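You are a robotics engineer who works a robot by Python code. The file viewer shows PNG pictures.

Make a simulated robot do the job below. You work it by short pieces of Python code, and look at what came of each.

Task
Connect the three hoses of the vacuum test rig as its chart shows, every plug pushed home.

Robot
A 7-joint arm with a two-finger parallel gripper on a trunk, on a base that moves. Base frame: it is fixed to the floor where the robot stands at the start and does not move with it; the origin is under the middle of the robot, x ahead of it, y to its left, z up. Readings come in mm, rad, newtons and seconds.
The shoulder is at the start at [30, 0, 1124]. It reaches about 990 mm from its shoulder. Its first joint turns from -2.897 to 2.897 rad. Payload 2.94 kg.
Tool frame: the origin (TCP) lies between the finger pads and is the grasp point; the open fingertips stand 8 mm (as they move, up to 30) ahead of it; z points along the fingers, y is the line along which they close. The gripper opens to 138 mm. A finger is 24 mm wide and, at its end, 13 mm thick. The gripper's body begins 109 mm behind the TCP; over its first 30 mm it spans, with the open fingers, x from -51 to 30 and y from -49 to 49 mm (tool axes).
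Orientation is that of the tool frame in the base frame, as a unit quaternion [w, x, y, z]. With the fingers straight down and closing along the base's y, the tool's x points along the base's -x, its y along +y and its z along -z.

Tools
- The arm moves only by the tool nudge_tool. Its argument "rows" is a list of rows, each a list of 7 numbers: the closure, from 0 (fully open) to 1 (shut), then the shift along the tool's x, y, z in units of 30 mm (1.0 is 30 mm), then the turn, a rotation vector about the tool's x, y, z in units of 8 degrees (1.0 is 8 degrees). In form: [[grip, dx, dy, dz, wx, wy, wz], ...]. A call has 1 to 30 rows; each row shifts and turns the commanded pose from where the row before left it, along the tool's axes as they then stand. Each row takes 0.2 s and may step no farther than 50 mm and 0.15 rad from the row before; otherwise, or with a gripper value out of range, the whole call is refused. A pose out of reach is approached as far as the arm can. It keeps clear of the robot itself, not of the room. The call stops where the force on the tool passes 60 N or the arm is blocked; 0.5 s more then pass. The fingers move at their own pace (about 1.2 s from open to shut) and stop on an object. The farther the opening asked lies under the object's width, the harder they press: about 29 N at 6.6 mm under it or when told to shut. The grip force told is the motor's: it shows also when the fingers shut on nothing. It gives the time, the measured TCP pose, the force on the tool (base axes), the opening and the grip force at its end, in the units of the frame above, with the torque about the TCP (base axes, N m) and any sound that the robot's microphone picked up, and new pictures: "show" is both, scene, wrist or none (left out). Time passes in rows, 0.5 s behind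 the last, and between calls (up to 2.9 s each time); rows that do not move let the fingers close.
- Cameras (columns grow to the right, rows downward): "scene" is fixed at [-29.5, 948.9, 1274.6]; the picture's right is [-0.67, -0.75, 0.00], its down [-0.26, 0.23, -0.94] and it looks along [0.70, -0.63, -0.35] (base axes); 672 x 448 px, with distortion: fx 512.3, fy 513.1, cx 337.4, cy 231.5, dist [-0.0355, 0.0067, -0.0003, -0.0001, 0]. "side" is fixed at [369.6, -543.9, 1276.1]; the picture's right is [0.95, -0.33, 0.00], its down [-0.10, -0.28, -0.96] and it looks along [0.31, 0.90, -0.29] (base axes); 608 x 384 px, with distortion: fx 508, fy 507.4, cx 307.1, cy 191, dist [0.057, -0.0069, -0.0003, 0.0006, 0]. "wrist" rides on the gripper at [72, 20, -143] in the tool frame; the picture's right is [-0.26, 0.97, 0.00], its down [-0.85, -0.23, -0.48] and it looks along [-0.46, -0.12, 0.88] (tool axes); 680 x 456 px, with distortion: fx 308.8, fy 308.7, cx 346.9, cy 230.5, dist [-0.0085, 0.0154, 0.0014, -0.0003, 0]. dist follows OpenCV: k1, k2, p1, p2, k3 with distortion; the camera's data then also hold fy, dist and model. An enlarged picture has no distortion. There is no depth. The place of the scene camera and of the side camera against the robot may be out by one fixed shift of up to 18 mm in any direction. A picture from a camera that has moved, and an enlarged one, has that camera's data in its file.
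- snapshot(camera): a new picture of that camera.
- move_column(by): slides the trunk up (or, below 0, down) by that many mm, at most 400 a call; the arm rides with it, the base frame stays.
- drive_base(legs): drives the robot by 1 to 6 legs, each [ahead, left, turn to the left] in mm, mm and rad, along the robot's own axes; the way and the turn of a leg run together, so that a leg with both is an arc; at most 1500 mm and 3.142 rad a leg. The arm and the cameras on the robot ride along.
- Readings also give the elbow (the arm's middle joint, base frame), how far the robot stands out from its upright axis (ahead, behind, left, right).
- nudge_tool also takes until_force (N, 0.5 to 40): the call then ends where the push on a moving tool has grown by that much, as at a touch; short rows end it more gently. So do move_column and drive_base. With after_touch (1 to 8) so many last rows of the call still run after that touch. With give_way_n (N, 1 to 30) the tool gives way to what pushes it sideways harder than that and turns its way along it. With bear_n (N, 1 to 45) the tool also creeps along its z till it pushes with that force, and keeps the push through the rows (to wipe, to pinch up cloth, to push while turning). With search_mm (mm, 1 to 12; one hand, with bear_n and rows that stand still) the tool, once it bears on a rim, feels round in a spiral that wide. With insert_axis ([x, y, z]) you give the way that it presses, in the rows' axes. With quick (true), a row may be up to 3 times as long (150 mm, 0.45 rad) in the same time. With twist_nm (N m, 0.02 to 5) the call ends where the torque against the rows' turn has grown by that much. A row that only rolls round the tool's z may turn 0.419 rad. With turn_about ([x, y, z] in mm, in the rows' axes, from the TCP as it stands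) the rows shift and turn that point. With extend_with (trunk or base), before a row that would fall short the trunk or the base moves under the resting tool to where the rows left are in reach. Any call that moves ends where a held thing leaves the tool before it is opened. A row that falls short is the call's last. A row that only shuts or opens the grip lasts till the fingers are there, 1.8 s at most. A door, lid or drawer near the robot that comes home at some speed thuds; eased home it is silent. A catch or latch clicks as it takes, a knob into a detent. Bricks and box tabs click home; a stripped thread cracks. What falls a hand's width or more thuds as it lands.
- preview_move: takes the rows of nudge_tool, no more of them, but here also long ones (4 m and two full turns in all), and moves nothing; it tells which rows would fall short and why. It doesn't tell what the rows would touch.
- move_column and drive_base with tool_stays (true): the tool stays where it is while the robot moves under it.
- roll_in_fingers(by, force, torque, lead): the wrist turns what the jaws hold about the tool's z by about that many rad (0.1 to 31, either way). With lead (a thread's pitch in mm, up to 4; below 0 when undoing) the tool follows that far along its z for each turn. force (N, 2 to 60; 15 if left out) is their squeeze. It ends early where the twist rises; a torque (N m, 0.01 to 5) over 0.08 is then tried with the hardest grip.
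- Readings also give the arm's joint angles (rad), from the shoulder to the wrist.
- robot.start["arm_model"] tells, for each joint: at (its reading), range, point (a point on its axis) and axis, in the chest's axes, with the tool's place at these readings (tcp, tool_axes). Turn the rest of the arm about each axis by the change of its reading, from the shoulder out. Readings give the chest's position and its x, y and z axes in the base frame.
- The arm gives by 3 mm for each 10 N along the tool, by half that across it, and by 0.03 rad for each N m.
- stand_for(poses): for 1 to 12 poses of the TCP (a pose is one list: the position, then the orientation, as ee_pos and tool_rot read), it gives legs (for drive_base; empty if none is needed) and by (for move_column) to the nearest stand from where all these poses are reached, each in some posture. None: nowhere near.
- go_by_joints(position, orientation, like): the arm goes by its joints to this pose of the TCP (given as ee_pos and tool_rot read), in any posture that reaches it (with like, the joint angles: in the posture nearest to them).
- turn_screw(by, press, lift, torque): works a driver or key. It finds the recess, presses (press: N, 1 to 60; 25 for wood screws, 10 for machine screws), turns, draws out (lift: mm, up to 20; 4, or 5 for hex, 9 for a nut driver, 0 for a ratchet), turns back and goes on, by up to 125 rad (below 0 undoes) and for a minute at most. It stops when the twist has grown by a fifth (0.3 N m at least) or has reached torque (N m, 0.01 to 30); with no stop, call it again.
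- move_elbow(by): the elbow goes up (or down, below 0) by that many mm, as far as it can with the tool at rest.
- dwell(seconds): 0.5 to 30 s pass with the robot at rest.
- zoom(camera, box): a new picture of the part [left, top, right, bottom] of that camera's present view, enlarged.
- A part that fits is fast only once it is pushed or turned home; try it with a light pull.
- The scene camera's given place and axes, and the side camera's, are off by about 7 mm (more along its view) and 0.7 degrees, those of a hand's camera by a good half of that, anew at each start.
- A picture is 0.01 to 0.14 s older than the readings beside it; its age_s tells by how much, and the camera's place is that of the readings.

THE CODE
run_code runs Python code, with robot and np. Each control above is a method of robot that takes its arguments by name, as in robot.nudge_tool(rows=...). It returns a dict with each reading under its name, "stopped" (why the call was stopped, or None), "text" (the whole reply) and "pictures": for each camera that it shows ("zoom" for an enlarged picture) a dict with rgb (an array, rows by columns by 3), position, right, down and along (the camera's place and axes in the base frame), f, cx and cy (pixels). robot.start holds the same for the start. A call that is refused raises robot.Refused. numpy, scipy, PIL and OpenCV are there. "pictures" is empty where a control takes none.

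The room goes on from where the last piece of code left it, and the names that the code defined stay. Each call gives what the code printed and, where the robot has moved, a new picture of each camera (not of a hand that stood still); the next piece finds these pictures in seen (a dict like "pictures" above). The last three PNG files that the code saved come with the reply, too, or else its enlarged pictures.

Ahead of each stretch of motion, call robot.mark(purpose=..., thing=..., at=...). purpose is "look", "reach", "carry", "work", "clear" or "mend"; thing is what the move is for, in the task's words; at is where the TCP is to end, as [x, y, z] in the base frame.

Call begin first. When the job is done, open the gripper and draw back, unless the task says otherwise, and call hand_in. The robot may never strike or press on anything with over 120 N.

Request:
begin()

```text
The code runs in /workdir/runs/start0.
t: 0.0
ee_pos: [451.7, -132.4, 1166.3]
tool_rot: [0.0, 0.0, 1.0, 0.0]
ft_force: [0.0, 0.6, -1.1]
moment: [-0.01, 0.02, -0.05]
gripper_width: 137.9
grasp_force: 0.0
joint angles: [0.353, 0.164, 0.056, 1.604, -0.009, 1.374, -0.295]
elbow: [117.9, -29.5, 1470.0]
trunk travel left (down, up): [-344.0, 110.0]
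robot x, y, heading: [0.5, -0.0, -0.005]
stands out: [503.0, 283.0, 297.0, 283.0]
chest position: [0.7, -1.6, 1123.4]
chest axes: [[1.0, 0.0, 0.0], [0.0, 1.0, 0.0], [0.0, 0.0, 1.0]]
at 0 s; pictures: scene, wrist, side
```

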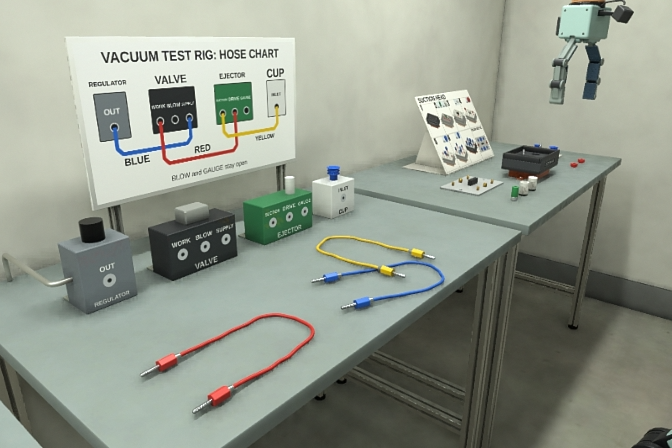

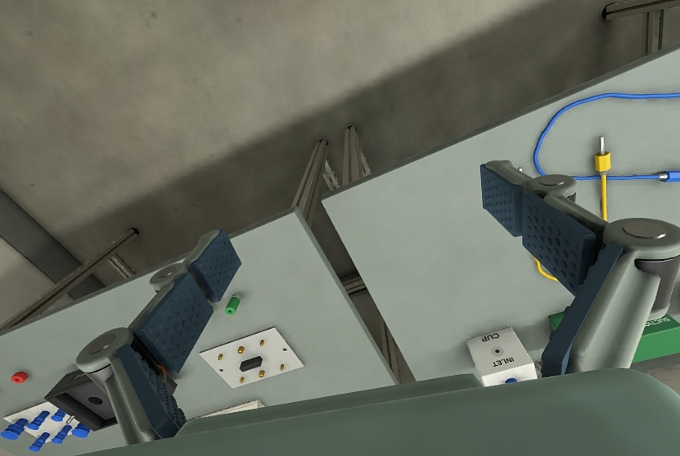

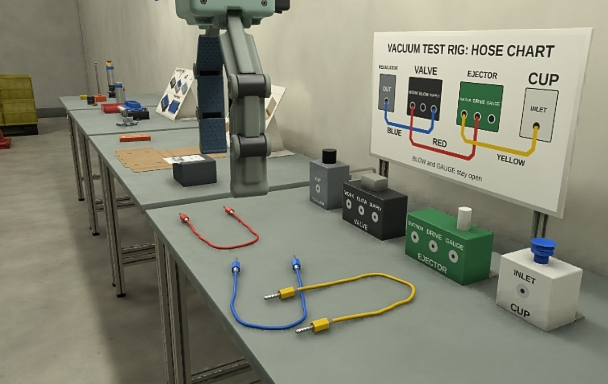

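```python
import numpy as np, cv2, json
from PIL import Image
print(robot.start.keys())
for k,v in robot.start.items():
    if k!='pictures': print(k, v)
for k,v in robot.start['pictures'].items():
    print(k, {a:b for a,b in v.items() if a!='rgb'})
Z={}
def zoom(cam, box, name):
    r=robot.zoom(camera=cam, box=box)
    p=r['pictures']['zoom']
    Z[name]=p
    Image.fromarray(p['rgb']).save(name+'.png')
    print(name, p['rgb'].shape, {a:b for a,b in p.items() if a!='rgb'})
    return p
zoom('scene',[60,30,310,215],'chart')
zoom('scene',[40,180,250,320],'s_left')
zoom('scene',[220,150,370,250],'s_right')
```

```text
dict_keys(['stopped', 'text', 't', 'ee_pos', 'tool_rot', 'ft_force', 'moment', 'gripper_width', 'grasp_force', 'joint angles', 'elbow', 'trunk travel left (down, up)', 'robot x, y, heading', 'stands out', 'chest position', 'chest axes', 'pictures', 'arm_model'])
stopped None
text t: 0.0
ee_pos: [451.7, -132.4, 1166.3]
tool_rot: [0.0, 0.0, 1.0, 0.0]
ft_force: [0.0, 0.6, -1.1]
moment: [-0.01, 0.02, -0.05]
gripper_width: 137.9
grasp_force: 0.0
joint angles: [0.353, 0.164, 0.056, 1.604, -0.009, 1.374, -0.295]
elbow: [117.9, -29.5, 1470.0]
trunk travel left (down, up): [-344.0, 110.0]
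robot x, y, heading: [0.5, -0.0, -0.005]
stands out: [503.0, 283.0, 297.0, 283.0]
chest position: [0.7, -1.6, 1123.4]
chest axes: [[1.0, 0.0, 0.0], [0.0, 1.0, 0.0], [0.0, 0.0, 1.0]]
t 0.0
ee_pos [451.7, -132.4, 1166.3]
tool_rot [0.0, 0.0, 1.0, 0.0]
ft_force [0.0, 0.6, -1.1]
moment [-0.01, 0.02, -0.05]
gripper_width 137.9
grasp_force 0.0
joint angles [0.353, 0.164, 0.056, 1.604, -0.009, 1.374, -0.295]
elbow [117.9, -29.5, 1470.0]
trunk travel left (down, up) [-344.0, 110.0]
robot x, y, heading [0.5, -0.0, -0.005]
stands out [503.0, 283.0, 297.0, 283.0]
chest position [0.7, -1.6, 1123.4]
chest axes [[1.0, 0.0, 0.0], [0.0, 1.0, 0.0], [0.0, 0.0, 1.0]]
arm_model {'at': [0.35256, 0.16336, 0.05585, 1.60448, -0.00925, 1.37392, -0.29566], 'range': [[-2.86234, 2.86234], [-1.46608, 2.05949], [-2.56563, 2.56563], [0.03491, 2.56563], [-2.86234, 2.86234], [-2.00713, 2.00713], [-3.00197, 3.00197]], 'point': [[30.0, 0.0, -140.0], [30.0, 0.0, 0.0], [46.5, -6.1, 106.6], [117.3, -30.1, 349.6], [228.6, -64.3, 361.3], [451.9, -132.3, 314.7], [451.9, -132.3, 244.7]], 'axis': [[0.0, 0.0, -1.0], [0.3452, 0.9385, 0.0], [0.1527, -0.0562, 0.9867], [0.2929, 0.9561, 0.0091], [0.9382, -0.2856, -0.1955], [0.2912, 0.9567, 0.0], [0.0001, 0.0, -1.0]], 'slides': [False, False, False, False, False, False, False], 'tcp': [452.0, -132.3, 42.7], 'tool_axes': [[-1.0, -0.0001, -0.0001], [-0.0001, 1.0, 0.0], [0.0001, 0.0, -1.0]]}
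scene {'position': array([ -29.5,  948.9, 1274.6]), 'right': array([-0.6668, -0.7452,  0.    ]), 'down': array([-0.2594,  0.2321, -0.9375]), 'along': array([ 0.6986, -0.6251, -0.3481]), 'f': 512.3, 'cx': 337.4, 'cy': 231.5, 'fy': 513.1, 'dist': array([-0.0355,  0.0067, -0.0003, -0.0001,  0.    ]), 'model': 'radial', 'age_s': 0.043}
wrist {'position': array([ 378.4, -112.9, 1309.1]), 'right': array([2.615e-01, 9.652e-01, 4.000e-04]), 'down': array([ 0.8489, -0.2303,  0.476 ]), 'along': array([ 0.4595, -0.124 , -0.8795]), 'f': 308.8, 'cx': 346.9, 'cy': 230.5, 'fy': 308.7, 'dist': array([-0.0085,  0.0154,  0.0014, -0.0003,  0.    ]), 'model': 'radial', 'age_s': 0.046}
side {'position': array([ 369.6, -543.9, 1276.1]), 'right': array([ 0.9455, -0.3256,  0.    ]), 'down': array([-0.0955, -0.2772, -0.9561]), 'along': array([ 0.3113,  0.904 , -0.2932]), 'f': 508.0, 'cx': 307.1, 'cy': 191.0, 'fy': 507.4, 'dist': array([ 0.057 , -0.0069, -0.0003,  0.0006,  0.    ]), 'model': 'radial', 'age_s': 0.034}
chart (448, 672, 3) {'position': array([ -29.5,  948.9, 1274.6]), 'right': array([-0.6668, -0.7452,  0.    ]), 'down': array([-0.2594,  0.2321, -0.9375]), 'along': array([ 0.6986, -0.6251, -0.3481]), 'f': 1223.8, 'cx': 704.8, 'cy': 487.3, 'age_s': 0.043}
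s_left (448, 672, 3) {'position': array([ -29.5,  948.9, 1274.6]), 'right': array([-0.6668, -0.7452,  0.    ]), 'down': array([-0.2594,  0.2321, -0.9375]), 'along': array([ 0.6986, -0.6251, -0.3481]), 'f': 1612.0, 'cx': 947.2, 'cy': 164.8, 'age_s': 0.043}
s_right (448, 672, 3) {'position': array([ -29.5,  948.9, 1274.6]), 'right': array([-0.6668, -0.7452,  0.    ]), 'down': array([-0.2594,  0.2321, -0.9375]), 'along': array([ 0.6986, -0.6251, -0.3481]), 'f': 2290.2, 'cx': 526.2, 'cy': 364.9, 'age_s': 0.043}
at 0 s; pictures: chart.png, s_left.png, s_right.png
```

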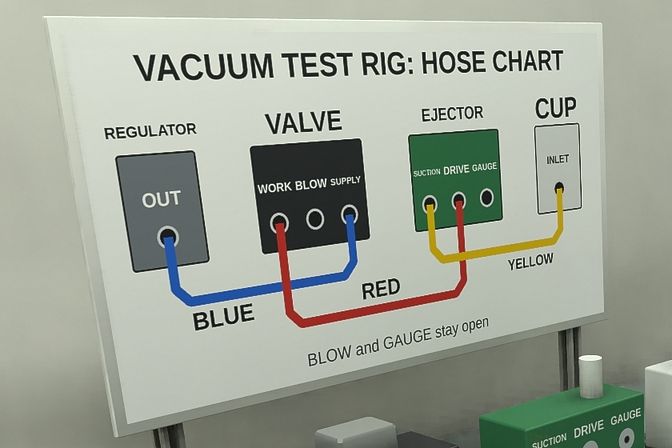

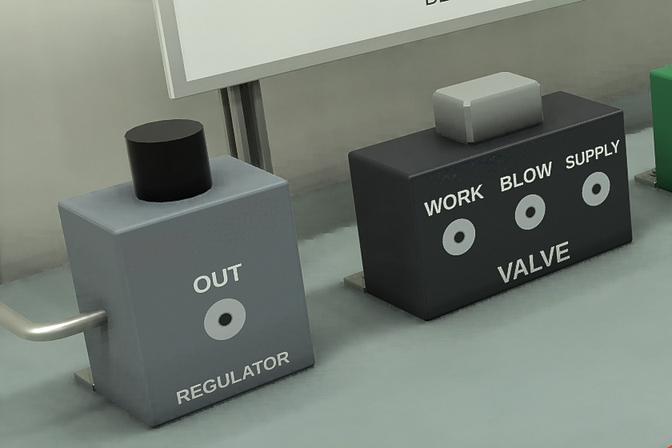

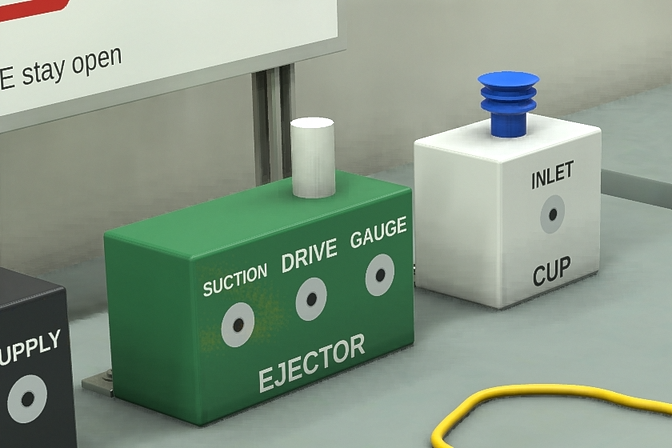

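```python
zoom('scene',[125,300,335,430],'s_red')
zoom('scene',[300,225,455,325],'s_by')
zoom('side',[210,240,430,350],'d_by')
```

```text
s_red (448, 672, 3) {'position': array([ -29.5,  948.9, 1274.6]), 'right': array([-0.6668, -0.7452,  0.    ]), 'down': array([-0.2594,  0.2321, -0.9375]), 'along': array([ 0.6986, -0.6251, -0.3481]), 'f': 1621.6, 'cx': 679.7, 'cy': -201.7, 'age_s': 0.043}
s_by (448, 672, 3) {'position': array([ -29.5,  948.9, 1274.6]), 'right': array([-0.6668, -0.7452,  0.    ]), 'down': array([-0.2594,  0.2321, -0.9375]), 'along': array([ 0.6986, -0.6251, -0.3481]), 'f': 2214.5, 'cx': 161.9, 'cy': 35.5, 'age_s': 0.043}
d_by (384, 608, 3) {'position': array([ 369.6, -543.9, 1276.1]), 'right': array([ 0.9455, -0.3256,  0.    ]), 'down': array([-0.0955, -0.2772, -0.9561]), 'along': array([ 0.3113,  0.904 , -0.2932]), 'f': 1409.0, 'cx': 268.5, 'cy': -95.5, 'age_s': 0.034}
at 0 s; pictures: s_red.png, s_by.png, d_by.png
```

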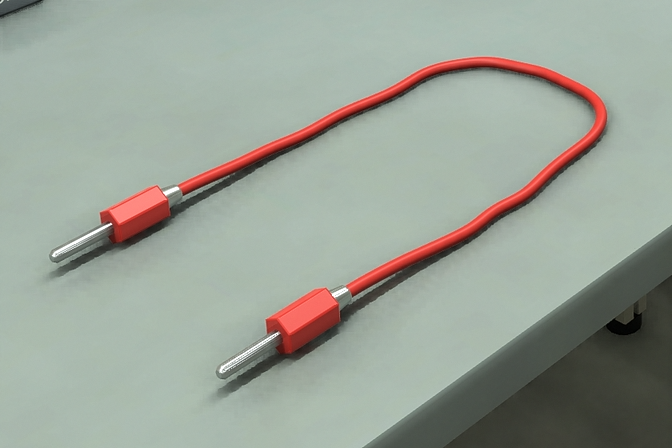

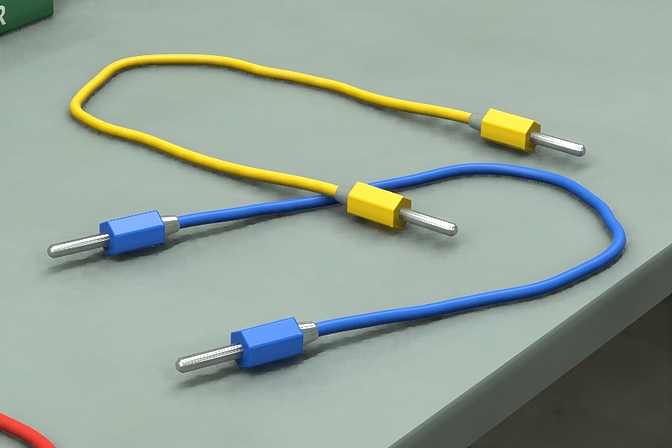

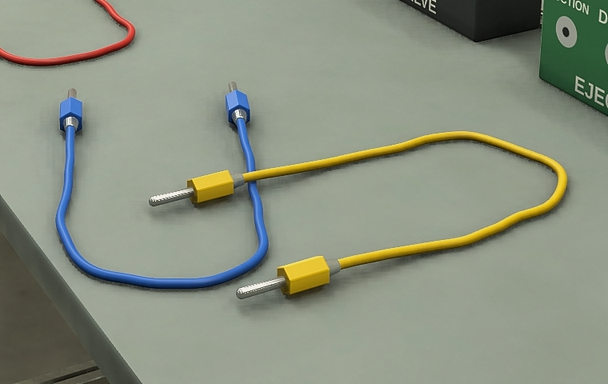

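```python
zoom('side',[165,190,275,260],'d_red')
zoom('side',[295,140,425,250],'d_left')
zoom('side',[395,195,595,335],'d_right')
```

```text
d_red (384, 608, 3) {'position': array([ 369.6, -543.9, 1276.1]), 'right': array([ 0.9455, -0.3256,  0.    ]), 'down': array([-0.0955, -0.2772, -0.9561]), 'along': array([ 0.3113,  0.904 , -0.2932]), 'f': 2788.9, 'cx': 780.5, 'cy': 5.2, 'age_s': 0.034}
d_left (384, 608, 3) {'position': array([ 369.6, -543.9, 1276.1]), 'right': array([ 0.9455, -0.3256,  0.    ]), 'down': array([-0.0955, -0.2772, -0.9561]), 'along': array([ 0.3113,  0.904 , -0.2932]), 'f': 1772.0, 'cx': 120.1, 'cy': 177.9, 'age_s': 0.034}
d_right (384, 608, 3) {'position': array([ 369.6, -543.9, 1276.1]), 'right': array([ 0.9455, -0.3256,  0.    ]), 'down': array([-0.0955, -0.2772, -0.9561]), 'along': array([ 0.3113,  0.904 , -0.2932]), 'f': 1400.9, 'cx': -206.5, 'cy': -11.1, 'age_s': 0.034}
at 0 s; pictures: d_red.png, d_left.png, d_right.png
```

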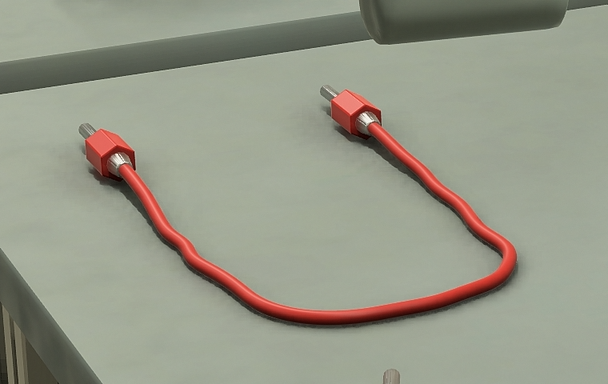

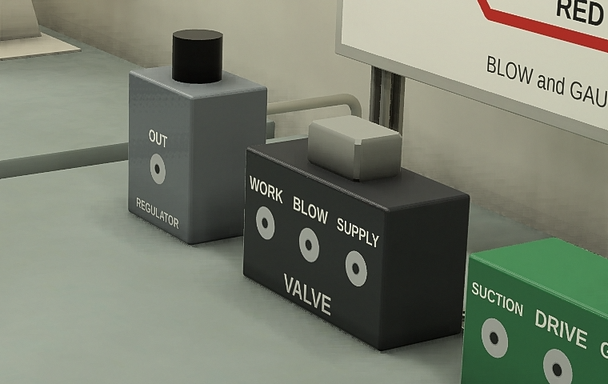

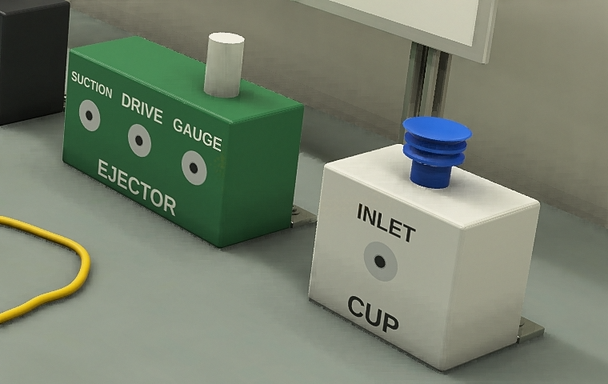

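```python
def ray(p,u,v):
    if 'dist' in p:
        K=np.array([[p['f'],0,p['cx']],[0,p.get('fy',p['f']),p['cy']],[0,0,1]])
        x,y=cv2.undistortPoints(np.array([[[u,v]]],float),K,np.array(p['dist'],float))[0,0]
    else:
        x=(u-p['cx'])/p['f']; y=(v-p['cy'])/p['f']
    d=x*np.array(p['right'])+y*np.array(p['down'])+np.array(p['along'])
    return np.array(p['position'],float), d/np.linalg.norm(d)
def proj(p,X):
    X=np.atleast_2d(np.array(X,float))-np.array(p['position'])
    c=np.stack([X@np.array(p['right']),X@np.array(p['down']),X@np.array(p['along'])],1)
    if 'dist' in p:
        K=np.array([[p['f'],0,p['cx']],[0,p.get('fy',p['f']),p['cy']],[0,0,1]])
        uv=cv2.projectPoints(c,np.zeros(3),np.zeros(3),K,np.array(p['dist'],float))[0][:,0]
    else:
        uv=np.stack([p['f']*c[:,0]/c[:,2]+p['cx'],p['f']*c[:,1]/c[:,2]+p['cy']],1)
    return uv
def tri(*rays):
    A=np.zeros((3,3));b=np.zeros(3)
    for o,d in rays:
        M=np.eye(3)-np.outer(d,d);A+=M;b+=M@o
    X=np.linalg.solve(A,b)
    return X,[float(np.linalg.norm((np.eye(3)-np.outer(d,d))@(X-o))) for o,d in rays]
def onz(r,z):
    o,d=r; return o+d*(z-o[2])/d[2]
np.set_printoptions(precision=1,suppress=True)
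obs={
'OUT':(('s_left',225,319),('d_left',157.5,169.5)),
'WORK':(('s_left',459,237),('d_left',265.5,223)),
'BLOW':(('s_left',530,212),('d_left',308.5,244.5)),
'SUPPLY':(('s_left',596,189),('d_left',356,268)),
'SUCTION':(('s_right',238,325),('d_right',89.5,115.5)),
'DRIVE':(('s_right',311.5,299),('d_right',139.5,140.5)),
'GAUGE':(('s_right',380,275),('d_right',193.5,167.5)),
'INLET':(('s_right',553,214),('d_right',380,261.5)),
'cupBL':(('s_right',500,309),('d_right',309,298)),
'cupBR':(('s_right',599,272),('d_right',446,371)),
'ejBL':(('s_right',200,426),('d_right',63,161)),
'ejBR':(('s_right',414,344),('d_right',221,247)),
'vBL':(('s_left',427,321),('d_left',244,275)),
'vBR':(('s_left',633,242),('d_left',380,350)),
'rBL':(('s_left',154,427),('d_left',129,211)),
'rBR':(('s_left',314,367),('d_left',190,245)),
'Y1tip':(('s_by',457,231),('d_by',150,202)),
'Y1body':(('s_by',378,205),('d_by',212,187)),
'Y2tip':(('s_by',585,151),('d_by',237,294)),
'Y2body':(('s_by',510,130),('d_by',305,275)),
'B1tip':(('s_by',48,252),('d_by',233,82)),
'B1body':(('s_by',133,232),('d_by',237,105)),
'B2tip':(('s_by',176,367),('d_by',73,90)),
'B2body':(('s_by',268,342),('d_by',71,113)),
'R1tip':(('s_red',51,258),('d_red',323,89)),
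'R1body':(('s_red',136,213),('d_red',354,113)),
'R2tip':(('s_red',217,375),('d_red',83,127)),
'R2body':(('s_red',304,320),('d_red',109,153)),
}
P0={}
for k,(a,b) in obs.items():
    X,e=tri(ray(Z[a[0]],*a[1:]),ray(Z[b[0]],*b[1:]))
    P0[k]=X
    print(k,X,np.round(e,1))
```

```text
OUT [834.3 708.5 879.3] [6. 6.]
WORK [860.7 557.8 878.7] [4.9 4.9]
BLOW [869.6 504.4 878.7] [4.6 4.6]
SUPPLY [879.1 450.6 878.4] [4.1 4.1]
SUCTION [902.6 313.3 877.8] [3.6 3.6]
DRIVE [911.7 259.2 877.8] [3.3 3.3]
GAUGE [920.6 205.6 877.8] [3. 3.]
INLET [946.2  52.9 877.5] [2.3 2.3]
cupBL [939.8 100.9 829.2] [2.8 2.8]
cupBR [957.4   4.  828.6] [1. 1.]
ejBL [899.4 341.5 829.5] [4.1 4.1]
ejBR [927.5 177.1 829.2] [2.3 2.3]
vBL [857.4 585.6 830.4] [5.5 5.5]
vBR [884.7 422.2 830. ] [4. 4.]
rBL [827.4 755.3 831.6] [6.5 6.5]
rBR [844.2 661.8 830.1] [5.4 5.4]
Y1tip [561.3 236.3 836.4] [3.7 3.7]
Y1body [604.3 242.9 836.4] [3.9 3.9]
Y2tip [581.  118.2 836.3] [3.2 3.2]
Y2body [623.9 124.6 836. ] [3. 3.]
B1tip [665.7 392.1 838.1] [3.9 3.9]
B1body [655.5 350.8 838.6] [3.6 3.6]
B2tip [549.5 419.4 837.5] [4.7 4.7]
B2body [539.5 377.9 838.4] [4.2 4.2]
R1tip [584.  758.7 840.1] [6.9 6.9]
R1body [591.4 717.1 840.2] [6.6 6.6]
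R2tip [467.6 739.6 840. ] [7.2 7.2]
R2body [475.  697.7 840.1] [6.8 6.8]
at 0 s; pictures: none, as the robot has not moved
```

```python
zoom('side',[255,275,345,340],'d_yplugs')
zoom('scene',[135,345,245,420],'s_rplugs')
zoom('scene',[305,255,415,320],'s_bplugs')
```

```text
d_yplugs (384, 608, 3) {'position': array([ 369.6, -543.9, 1276.1]), 'right': array([ 0.9, -0.3,  0. ]), 'down': array([-0.1, -0.3, -1. ]), 'along': array([ 0.3,  0.9, -0.3]), 'f': 3024.5, 'cx': 346.1, 'cy': -500.0, 'age_s': 0.034}
s_rplugs (448, 672, 3) {'position': array([ -29.5,  948.9, 1274.6]), 'right': array([-0.7, -0.7,  0. ]), 'down': array([-0.3,  0.2, -0.9]), 'along': array([ 0.7, -0.6, -0.3]), 'f': 3001.4, 'cx': 1206.2, 'cy': -666.2, 'age_s': 0.043}
s_bplugs (448, 672, 3) {'position': array([ -29.5,  948.9, 1274.6]), 'right': array([-0.7, -0.7,  0. ]), 'down': array([-0.3,  0.2, -0.9]), 'along': array([ 0.7, -0.6, -0.3]), 'f': 3125.4, 'cx': 197.7, 'cy': -117.8, 'age_s': 0.043}
at 0 s; pictures: d_yplugs.png, s_rplugs.png, s_bplugs.png
```

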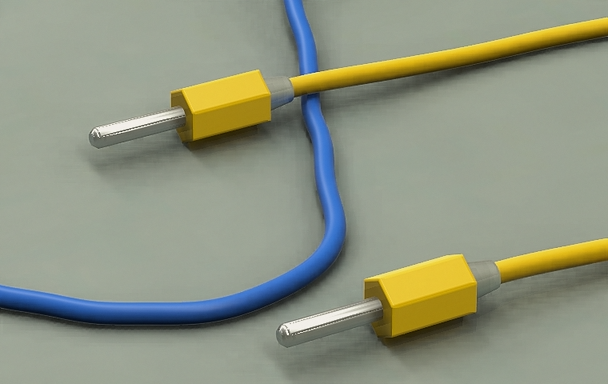

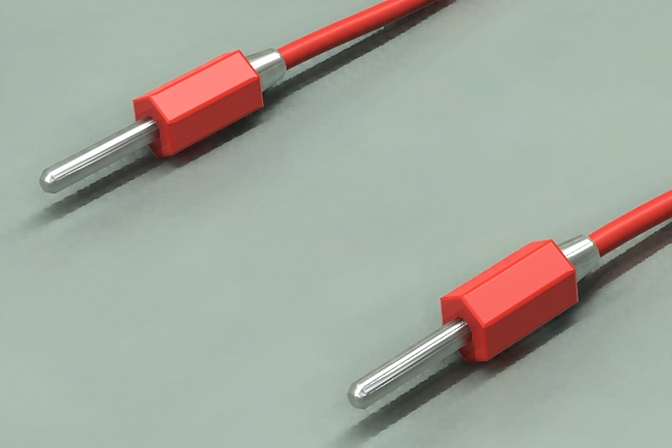

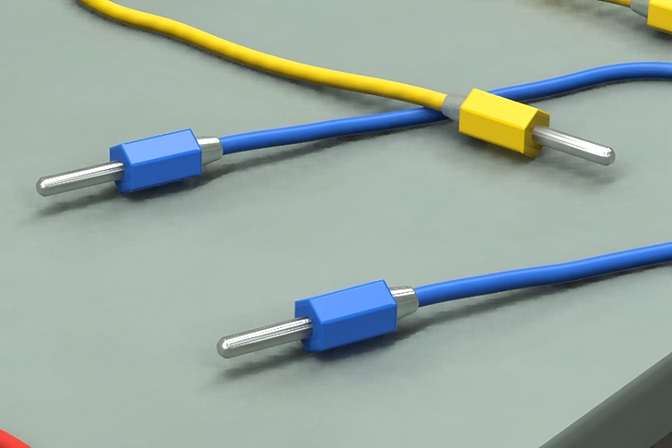

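```python
zoom('scene',[510,0,672,112],'s_grip')
zoom('side',[120,0,400,210],'d_grip')
zoom('wrist',[440,70,680,400],'w_0')
```

```text
s_grip (448, 672, 3) {'position': array([ -29.5,  948.9, 1274.6]), 'right': array([-0.7, -0.7,  0. ]), 'down': array([-0.3,  0.2, -0.9]), 'along': array([ 0.7, -0.6, -0.3]), 'f': 1982.1, 'cx': -660.6, 'cy': 912.2, 'age_s': 0.043}
d_grip (384, 608, 3) {'position': array([ 369.6, -543.9, 1276.1]), 'right': array([ 0.9, -0.3,  0. ]), 'down': array([-0.1, -0.3, -1. ]), 'along': array([ 0.3,  0.9, -0.3]), 'f': 935.4, 'cx': 389.6, 'cy': 348.9, 'age_s': 0.034}
w_0 (455, 680, 3) {'position': array([ 378.4, -112.9, 1309.1]), 'right': array([0.3, 1. , 0. ]), 'down': array([ 0.8, -0.2,  0.5]), 'along': array([ 0.5, -0.1, -0.9]), 'f': 425.6, 'cx': 201.2, 'cy': 222.0, 'age_s': 0.046}
at 0 s; pictures: s_grip.png, d_grip.png, w_0.png
```

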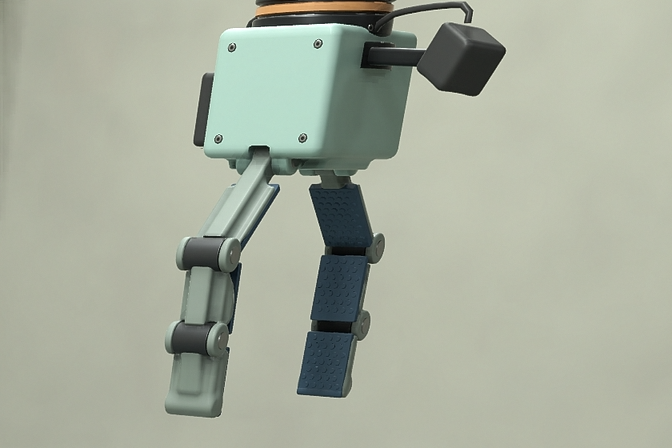

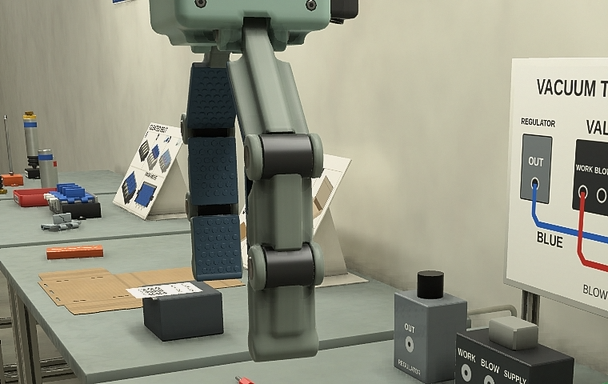

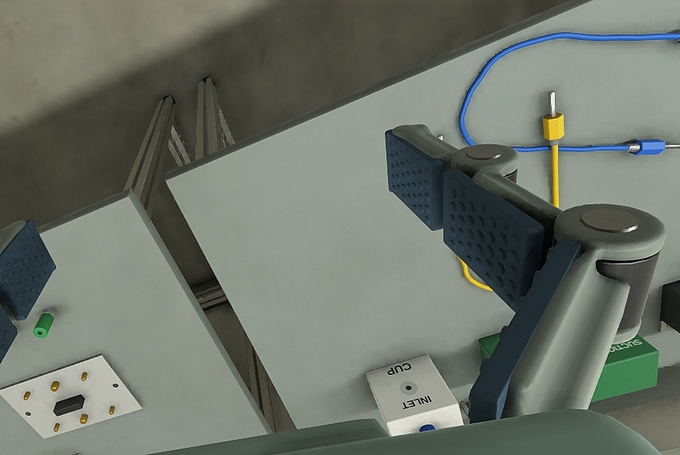

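```python
np.set_printoptions(precision=2,suppress=True)
zoom('scene',[535,60,619,116],'s_tips')
zoom('side',[185,115,325,203],'d_tips')
zoom('wrist',[460,130,680,278],'w_tipR')
from scipy.spatial.transform import Rotation as Rot
def q2R(q): return Rot.from_quat([q[1],q[2],q[3],q[0]]).as_matrix()
def R2q(R):
    q=Rot.from_matrix(R).as_quat(); return [float(q[3]),float(q[0]),float(q[1]),float(q[2])]
p0=np.array(robot.start['ee_pos']);R0=q2R(robot.start['tool_rot'])
tips=np.array([[sx*12,sy*69,8] for sy in(1,-1) for sx in (1,-1)])
W=p0+tips@R0.T
for n in ['s_tips','d_tips','w_tipR']: print(n,proj(Z[n],W))
```

```text
s_tips (448, 672, 3) {'position': array([ -29.5,  948.9, 1274.6]), 'right': array([-0.67, -0.75,  0.  ]), 'down': array([-0.26,  0.23, -0.94]), 'along': array([ 0.7 , -0.63, -0.35]), 'f': 3976.6, 'cx': -1544.8, 'cy': 1347.9, 'age_s': 0.043}
d_tips (384, 608, 3) {'position': array([ 369.6, -543.9, 1276.1]), 'right': array([ 0.95, -0.33,  0.  ]), 'down': array([-0.1 , -0.28, -0.96]), 'along': array([ 0.31,  0.9 , -0.29]), 'f': 2211.7, 'cx': 530.1, 'cy': 331.1, 'age_s': 0.034}
w_tipR (455, 680, 3) {'position': array([ 378.4, -112.9, 1309.1]), 'right': array([0.26, 0.97, 0.  ]), 'down': array([ 0.85, -0.23,  0.48]), 'along': array([ 0.46, -0.12, -0.88]), 'f': 947.9, 'cx': -340.4, 'cy': 309.5, 'age_s': 0.046}
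s_tips [[209.03 364.2 ]
 [117.62 356.08]
 [445.99 325.1 ]
 [358.12 318.21]]
d_tips [[123.7  208.24]
 [230.54 199.91]
 [256.71 397.53]
 [396.57 382.63]]
w_tipR [[  50.31  118.62]
 [  60.21  247.89]
 [-723.66  313.02]
 [-667.99  418.46]]
at 0 s; pictures: s_tips.png, d_tips.png, w_tipR.png
```

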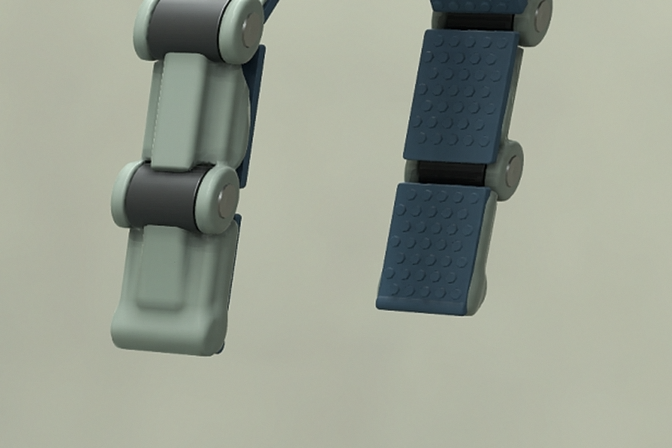

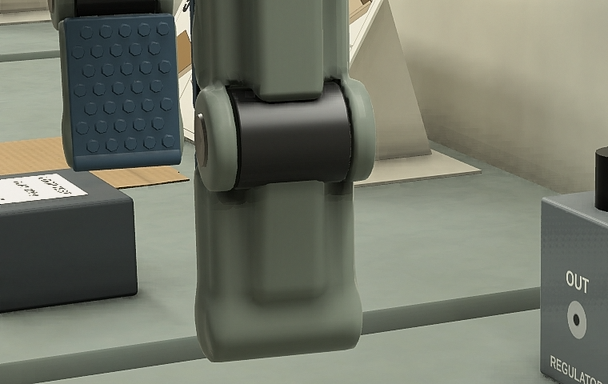

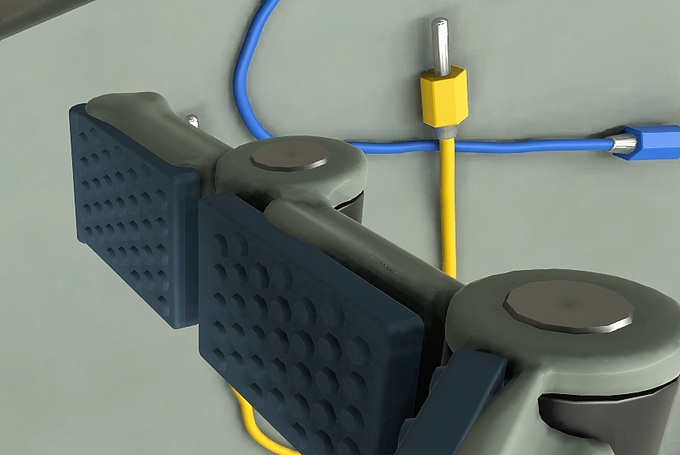

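```python
def zoomq(cam, box):
    return robot.zoom(camera=cam, box=[float(b) for b in box])['pictures']['zoom']
def zoom_at(cam, uv, w):
    W_,H_={'scene':(672,448),'side':(608,384),'wrist':(680,456)}[cam]
    h=w*H_/W_
    l=min(max(uv[0]-w/2,0),W_-w); t=min(max(uv[1]-h/2,0),H_-h)
    return zoomq(cam,[l,t,l+w,t+h])
def dark_centre(p,uv,r):
    g=cv2.GaussianBlur(p['rgb'].astype(float).mean(2),(0,0),1.0)
    u,v=uv
    for it in range(3):
        yy,xx=np.mgrid[0:g.shape[0],0:g.shape[1]]
        m=(xx-u)**2+(yy-v)**2<r*r
        lo=g[m].min(); hi=np.percentile(g[m],80)
        b=((g<(lo+hi)/2)&m).astype(np.uint8)
        n,lab,st,ce=cv2.connectedComponentsWithStats(b)
        k=1+np.argmin(np.linalg.norm(ce[1:]-[u,v],axis=1))
        u,v=ce[k]
    return u,v,st[k]
PORTS=['OUT','WORK','BLOW','SUPPLY','SUCTION','DRIVE','GAUGE','INLET']
OBS=[] # (camera name, picture, point name, u, v, sigma px, tool pose or None)
tiles=[]
for k in PORTS:
    for cam,o in zip(['scene','side'],obs[k]):
        r=ray(Z[o[0]],*o[1:]); X=r[0]+r[1]*1000
        uv=proj(robot.start['pictures'][cam],X)[0]
        p=zoom_at(cam,uv,100)
        g=proj(p,X)[0]
        u,v,st=dark_centre(p,g,20 if k!='OUT' or cam=='scene' else 14)
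        print(k,cam,g,round(u,1),round(v,1),st[2:], p['f'])
        OBS.append((cam,p,k,u,v,1.0,None))
        im=p['rgb'].copy(); cv2.drawMarker(im,(int(round(u)),int(round(v))),(255,0,0),0,6,1)
        tiles.append(im[int(v)-60:int(v)+60,int(u)-60:int(u)+60])
Image.fromarray(np.vstack([np.hstack(tiles[0::2]),np.hstack(tiles[1::2])])).save('ports.png')
zoom('wrist',[450,305,570,390],'w_cup')
zoom('wrist',[170,170,350,300],'w_tipL')
```

```text
OUT scene [337.64 222.61] 337.6 222.9 [ 28  27 569] 3364.6
OUT side [304.02 191.92] 303.2 190.4 [  9  16 110] 3081.9
WORK scene [337.42 223.43] 337.5 223.2 [ 22  25 414] 3406.6
WORK side [304.53 192.16] 302.5 191.6 [ 10  18 144] 3081.9
BLOW scene [337.03 223.54] 337.6 223.1 [ 20  23 368] 3415.2
BLOW side [304.92 191.8 ] 304.1 192.2 [ 11  19 160] 3085.8
SUPPLY scene [336.28 223.64] 336.8 222.7 [ 19  23 334] 3423.8
SUPPLY side [304.55 191.62] 303.3 192.2 [ 12  19 178] 3089.7
SUCTION scene [336.2  223.98] 336.3 223.8 [ 16  21 255] 3435.3
SUCTION side [304.8  191.67] 303.3 191.5 [ 15  22 247] 3085.8
DRIVE scene [335.98 224.  ] 336.0 223.8 [ 15  21 236] 3438.2
DRIVE side [305.45 191.68] 303.7 191.7 [ 17  23 283] 3093.6
GAUGE scene [336.01 224.06] 336.4 223.7 [ 14  20 212] 3438.2
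GAUGE side [305.19 191.8 ] 304.8 192.8 [ 18  24 326] 3093.6
INLET scene [335.72 224.08] 335.5 224.4 [ 12  18 166] 3438.2
INLET side [305.65 191.7 ] 304.9 191.7 [ 24  28 492] 3089.7
w_cup (455, 680, 3) {'position': array([ 378.4, -112.9, 1309.1]), 'right': array([0.26, 0.97, 0.  ]), 'down': array([ 0.85, -0.23,  0.48]), 'along': array([ 0.46, -0.12, -0.88]), 'f': 1652.2, 'cx': -532.7, 'cy': -397.3, 'age_s': 0.046}
w_tipL (455, 680, 3) {'position': array([ 378.4, -112.9, 1309.1]), 'right': array([0.26, 0.97, 0.  ]), 'down': array([ 0.85, -0.23,  0.48]), 'along': array([ 0.46, -0.12, -0.88]), 'f': 1079.7, 'cx': 644.0, 'cy': 212.5, 'age_s': 0.046}
at 0 s; pictures: ports.png, w_cup.png, w_tipL.png
```

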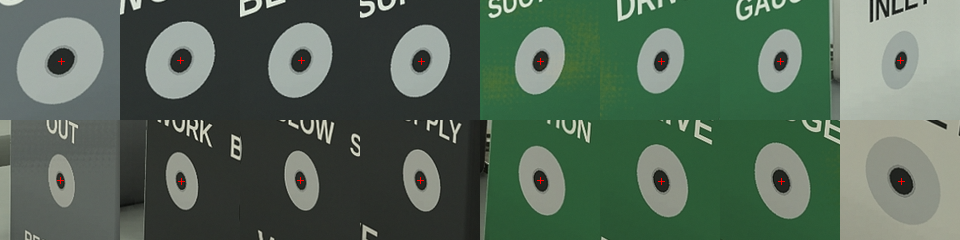

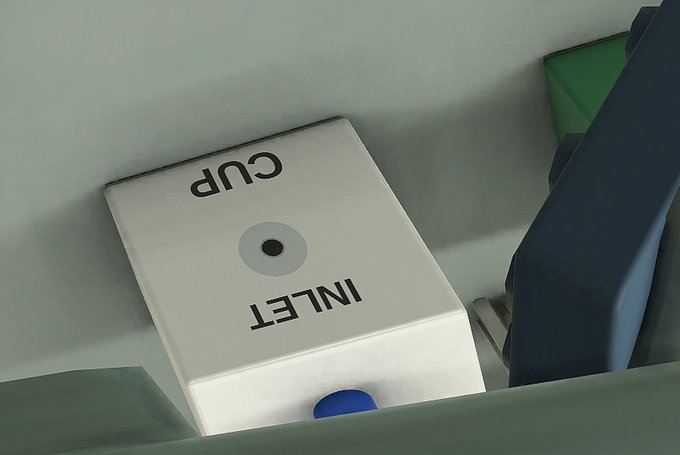

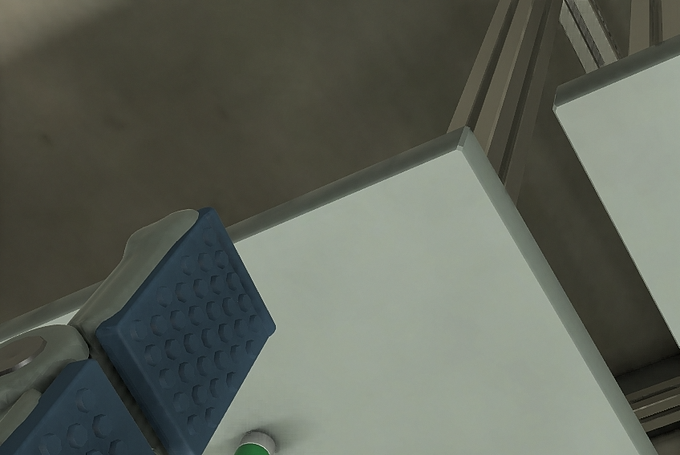

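```python
from scipy.optimize import least_squares
def strip(p): return {a:b for a,b in p.items() if a!='rgb'}
CAL={'scene':np.zeros(6),'side':np.zeros(6),'wrist':np.zeros(6)}
def corr(cam,p,c=None):
    c=CAL[cam] if c is None else c
    M=np.stack([p['right'],p['down'],p['along']],1).astype(float)
    U,_,Vt=np.linalg.svd(M); M=U@Vt
    M2=M@Rot.from_rotvec(c[3:]).as_matrix()
    q=dict(p); q['position']=np.array(p['position'])+M@c[:3]
    q['right'],q['down'],q['along']=M2.T
    return q
OBS=[(c,strip(p),k,u,v,s,t) for c,p,k,u,v,s,t in OBS]
def add(cam,p,k,u,v,s): OBS.append((cam,strip(Z[p] if isinstance(p,str) else p),k,u,v,s,None))
for k in ['cupBL','cupBR','ejBL','ejBR','vBL','vBR','rBL','rBR']:
    a,b=obs[k]; add('scene',a[0],k,a[1],a[2],3); add('side',b[0],k,b[1],b[2],3)
add('wrist','w_cup','INLET',272.5,247.5,1.0)
add('wrist','w_cup','cupBL',345,116,4); add('wrist','w_cup','cupBR',104,185,4); add('wrist','w_cup','ejBR',544,57,4)
# centres of the round tips
add('scene','s_bplugs','Y1t',607,156,2); add('side','d_yplugs','Y1t',99,137,2); add('wrist','w_tipR','Y1t',440,25,1.5)
add('scene','s_by','Y2t',579,150,2); add('side','d_yplugs','Y2t',288,335,2)
add('scene','s_bplugs','B1t',46,187,2); add('side','d_by','B1t',233,85,2)
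add('scene','s_bplugs','B2t',227,347,2); add('side','d_by','B2t',73,93,2)
add('scene','s_rplugs','R1t',52,181,2); add('side','d_red','R1t',327,91,2)
add('scene','s_rplugs','R2t',363,393,2); add('side','d_red','R2t',86,130,2)
# fingertip corners (tool frame at the start)
FIX={}
add('scene','s_tips','f--',376,309,2); add('scene','s_tips','f+-',466,316,2)
add('side','d_tips','f++',73,171,2); add('side','d_tips','f-+',181,165,2)
add('wrist','w_tipR','f++',69,107,3); add('wrist','w_tipR','f-+',77,241,3)
add('wrist','w_tipL','f+-',214,207,3); add('wrist','w_tipL','f--',276,330,3)
def bundle(verbose=True):
    names=sorted({o[2] for o in OBS if not o[2].startswith('f') and o[2] not in FIX})
    X0=[]
    for n in names:
        rs=[ray(corr(o[0],o[1]),o[3],o[4]) for o in OBS if o[2]==n]
        X0.append(tri(*rs)[0])
    x0=np.concatenate([CAL['scene'],CAL['side'],CAL['wrist'],[12,69,8],np.zeros(3),np.ravel(X0)])
    def unpack(x):
        C={'scene':x[0:6],'side':x[6:12],'wrist':x[12:18]}
        P={n:x[24+3*i:27+3*i] for i,n in enumerate(names)}
        f=x[18:21]
        for sx,a in((1,'+'),(-1,'-')):
            for sy,b in((1,'+'),(-1,'-')):
                P['f'+a+b]=p0+R0@(f*[sx,sy,1])
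        P.update(FIX)
        return C,P,f,x[21:24]
    def res(x,det=False):
        C,P,f,sh=unpack(x); r=[]
        for cam,p,k,u,v,s,t in OBS:
            e=proj(corr(cam,p,C[cam]),P[k])[0]-[u,v]; r+=list(e/s)
            if det and np.abs(e/s).max()>1.5: print(cam,k,e)
        for cam in('scene','side'):
            p=robot.start['pictures'][cam]; M=np.stack([p['right'],p['down'],p['along']],1)
            r+=list((C[cam][:3]-M.T@sh)/[4,4,6]); r+=list(C[cam][3:]/0.008)
        r+=list(sh/9)
        r+=list(C['wrist'][:3]/[2.2,2.2,3.3]); r+=list(C['wrist'][3:]/0.0045)
        r+=list((f-[12,69,8])/[0.5,0.5,1.0])
        for grp,s in ((PORTS,0.15),(['Y1t','Y2t','B1t','B2t','R1t','R2t'],0.7),(['cupBL','cupBR','ejBL','ejBR','vBL','vBR','rBL','rBR'],0.7)):
            z=np.array([P[k][2] for k in grp]); r+=list((z-z.mean())/s)
        return np.array(r)
    s=least_squares(res,x0,x_scale=np.r_[np.tile([1,1,1,1e-3,1e-3,1e-3],3),np.ones(len(x0)-18)],loss='soft_l1',f_scale=2.0)
    C,P,f,sh=unpack(s.x); res(s.x,True)
    cov=np.linalg.inv(s.jac.T@s.jac); sd=np.sqrt(np.diag(cov))
    for c in C: CAL[c]=C[c].copy()
    if verbose:
        print('cost',s.cost,'f',f,'shift',sh)
        for i,c in enumerate(C): print(c,C[c][:3],np.degrees(C[c][3:]),'sd',sd[6*i:6*i+3],np.degrees(sd[6*i+3:6*i+6]))
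        for i,n in enumerate(names): print(n,P[n],sd[24+3*i:27+3*i])
    return P
P=bundle()
```

```text
cost 6.086859931538285 f [12.07 69.15  7.88] shift [ 3.43 -2.12 -7.24]
scene [-0.54  3.79  5.14] [-0.   -0.02 -0.3 ] sd [4.34 2.34 5.24] [0.14 0.17 0.14]
side [ 4.68 10.22  3.3 ] [ 0.33  0.68 -0.09] sd [1.69 1.16 2.99] [0.1  0.18 0.16]
wrist [-1.5   1.15  1.93] [-0.07 -0.11 -0.13] sd [0.69 0.74 1.34] [0.19 0.19 0.13]
B1t [678.1  381.46 830.18] [2.43 2.97 2.22]
B2t [562.27 408.33 830.1 ] [2.11 3.1  2.17]
BLOW [885.41 497.97 871.25] [3.11 3.34 2.54]
DRIVE [924.85 252.27 871.25] [2.89 2.41 2.54]
GAUGE [933.47 198.23 871.25] [2.87 2.24 2.54]
INLET [957.81  45.9  871.26] [2.89 1.84 2.54]
OUT [852.45 704.18 871.25] [3.47 4.23 2.54]
R1t [602.55 751.76 830.19] [2.99 4.45 2.25]
R2t [484.99 731.17 830.31] [2.68 4.38 2.18]
SUCTION [916.2  306.41 871.23] [2.91 2.6  2.54]
SUPPLY [894.16 443.9  871.25] [3.04 3.12 2.54]
WORK [876.74 552.07 871.25] [3.19 3.57 2.54]
Y1t [575.41 228.88 830.25] [1.6  2.27 2.09]
Y2t [594.37 111.08 830.21] [1.51 2.02 2.12]
cupBL [951.85  94.16 822.52] [3.28 2.29 2.82]
cupBR [968.09  -2.59 822.38] [3.39 2.16 2.82]
ejBL [913.75 334.54 822.44] [3.56 3.18 2.82]
ejBR [939.81 170.23 822.44] [3.27 2.48 2.82]
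rBL [846.69 751.4  822.47] [4.17 4.68 2.84]
rBR [861.68 656.8  822.3 ] [4.   4.34 2.83]
vBL [874.39 579.99 822.42] [3.84 4.07 2.83]
vBR [899.98 415.55 822.48] [3.59 3.57 2.83]
at 0 s; pictures: none, as the robot has not moved
```

```python
S=corr('scene',robot.start['pictures']['scene']); D=corr('side',robot.start['pictures']['side']); Wc=corr('wrist',robot.start['pictures']['wrist'])
def cz(n): return corr({'s':'scene','c':'scene','d':'side','w':'wrist'}[n[0]],Z[n])
pts=np.array([P[k] for k in PORTS]); c=pts.mean(0); u_,s_,vt=np.linalg.svd(pts-c)
tl=vt[0]*np.sign(vt[0][1]); tl[2]=0; tl/=np.linalg.norm(tl); nrm=np.array([tl[1],-tl[0],0])
print('n',nrm,np.degrees(np.arctan2(nrm[1],nrm[0])),'resid',(pts-c)@nrm, 'along',(pts-c)@tl)
def rig(X): X=np.array(X); return np.array([(X-c)@nrm,(X-c)@tl,X[...,2]]).T
ZT=822.3
for nm,r in [('edge w corner',ray(Wc,322,200)),('edge w far',ray(Wc,680,28)),('edge s1',ray(S,521,232)),('edge s2',ray(S,222,447)),('edge d1',ray(D,146,211)),('edge d2',ray(D,268,383))]:
    X=onz(r,ZT); print(nm,X,rig(X))
for nm,a,b in [('chartTL',(S,66,37),(D,373,32)),('chartTR',(S,295,38),(D,591,26)),('chartBL',(S,94,209),(D,370,154)),('chartBR',(S,295,158),(D,564,218)),
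  ('regTL',(cz('s_left'),115,236),(cz('d_left'),129,71)),('regknob',(cz('s_left'),164,130),(cz('d_left'),197,34)),('vTL',(cz('s_left'),411,179),(cz('d_left'),246,149)),
  ('vknob',(cz('s_left'),468,104),(cz('d_left'),309,122)),('ejTL',(cz('s_right'),192,259),(cz('d_right'),70,48)),('ejsil',(cz('s_right'),312,122),(cz('d_right'),226,38)),('cupTL',(cz('s_right'),500,165),(cz('d_right'),324,166)),('cuptop',(cz('s_right'),508,78),(cz('d_right'),437,128))]:
    X,e=tri(ray(*a),ray(*b)); print(nm,X,rig(X),np.round(e,1))
# plug details
for nm,a,b in [('Y1 ridge front',(cz('s_bplugs'),538,112),(cz('d_yplugs'),181,90)),('Y1 ridge back',(cz('s_bplugs'),473,88),(cz('d_yplugs'),259,70)),('Y1 tipend',(cz('s_bplugs'),614,158),(cz('d_yplugs'),90,138)),
   ('Y1 ferrule end',(cz('s_bplugs'),443,102),(cz('d_yplugs'),294,86))]:
    X,e=tri(ray(*a),ray(*b)); print(nm,X,np.round(e,1),np.linalg.norm((X-P['Y1t'])[:2]))
for nm,a in [('R2 front top L',(442,297)),('R2 front top R',(483,328)),('R2 ridge f',(460,296)),('R2 ridge b',(551,240)),('R2 back top R',(574,269)),('R2 front bot R',(488,361))]:
    print(nm,onz(ray(cz('s_rplugs'),*a),830.2+(4.6 if 'top' in nm else -4.6 if 'bot' in nm else 9.2)))
```

```text
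n [0.99 0.16 0.  ] 9.098923276570886 resid [ 0.02 -0.05 -0.05  0.04  0.06  0.04  0.   -0.05] along [ 333.26  179.22  124.43   69.65  -69.59 -124.42 -179.14 -333.4 ]
edge w corner [ 566.16 -210.11  822.3 ] [-427.26 -524.26  822.3 ]
edge w far [456.77 310.55 822.3 ] [-452.93    7.15  822.3 ]
edge s1 [ 564.23 -202.57  822.3 ] [-427.97 -516.51  822.3 ]
edge s2 [415.88 732.17 822.3 ] [-426.64  429.93  822.3 ]
edge d1 [404.17 806.1  822.3 ] [-426.51  504.78  822.3 ]
edge d2 [522.1   19.05 822.3 ] [-434.53 -291.01  822.3 ]
chartTL [ 985.81  674.54 1278.61] [ 127.    282.9  1278.61] [1. 1.]
chartTR [1077.35  107.61 1279.55] [ 127.74 -291.37 1279.55] [1.6 1.6]
chartBL [991.48 672.63 964.03] [132.3  280.12 964.03] [0.5 0.5]
chartBR [1088.39  107.03  964.44] [ 138.55 -293.69  964.44] [3.2 3.2]
regTL [845.94 753.11 938.59] [  1.33 382.59 938.59] [1.1 1.1]
regknob [886.71 709.76 975.86] [ 34.72 333.35 975.86] [0. 0.]
vTL [873.26 579.96 918.56] [  0.92 207.31 918.56] [0.2 0.2]
vknob [897.15 527.86 949.59] [ 16.26 152.08 949.59] [0.4 0.4]
ejTL [913.41 335.04 914.93] [  1.83 -40.88 914.93] [0.9 0.9]
ejsil [965.68 218.54 955.75] [  35.02 -164.18  955.75] [0.2 0.2]
cupTL [951.37  94.43 912.92] [   1.26 -284.46  912.92] [0.7 0.7]
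cuptop [992.74  51.62 950.11] [  35.34 -333.28  950.11] [0.1 0.1]
Y1 ridge front [601.85 233.76 838.43] [0.2 0.2] 26.886500871035754
Y1 ridge back [627.66 237.47 839.16] [0.1 0.1] 52.95281784847319
Y1 tipend [572.49 228.7  830.48] [0.2 0.2] 2.9269148787914023
Y1 ferrule end [639.4 239.5 830.7] [0. 0.] 64.867082816777
R2 front top L [497.27 705.45 834.8 ]
R2 front top R [481.86 703.81 834.8 ]
R2 ridge f [489.42 704.87 839.4 ]
R2 ridge b [493.43 679.83 839.4 ]
R2 back top R [486.43 678.39 834.8 ]
R2 front bot R [482.   703.31 825.6 ]
at 0 s; pictures: none, as the robot has not moved
```

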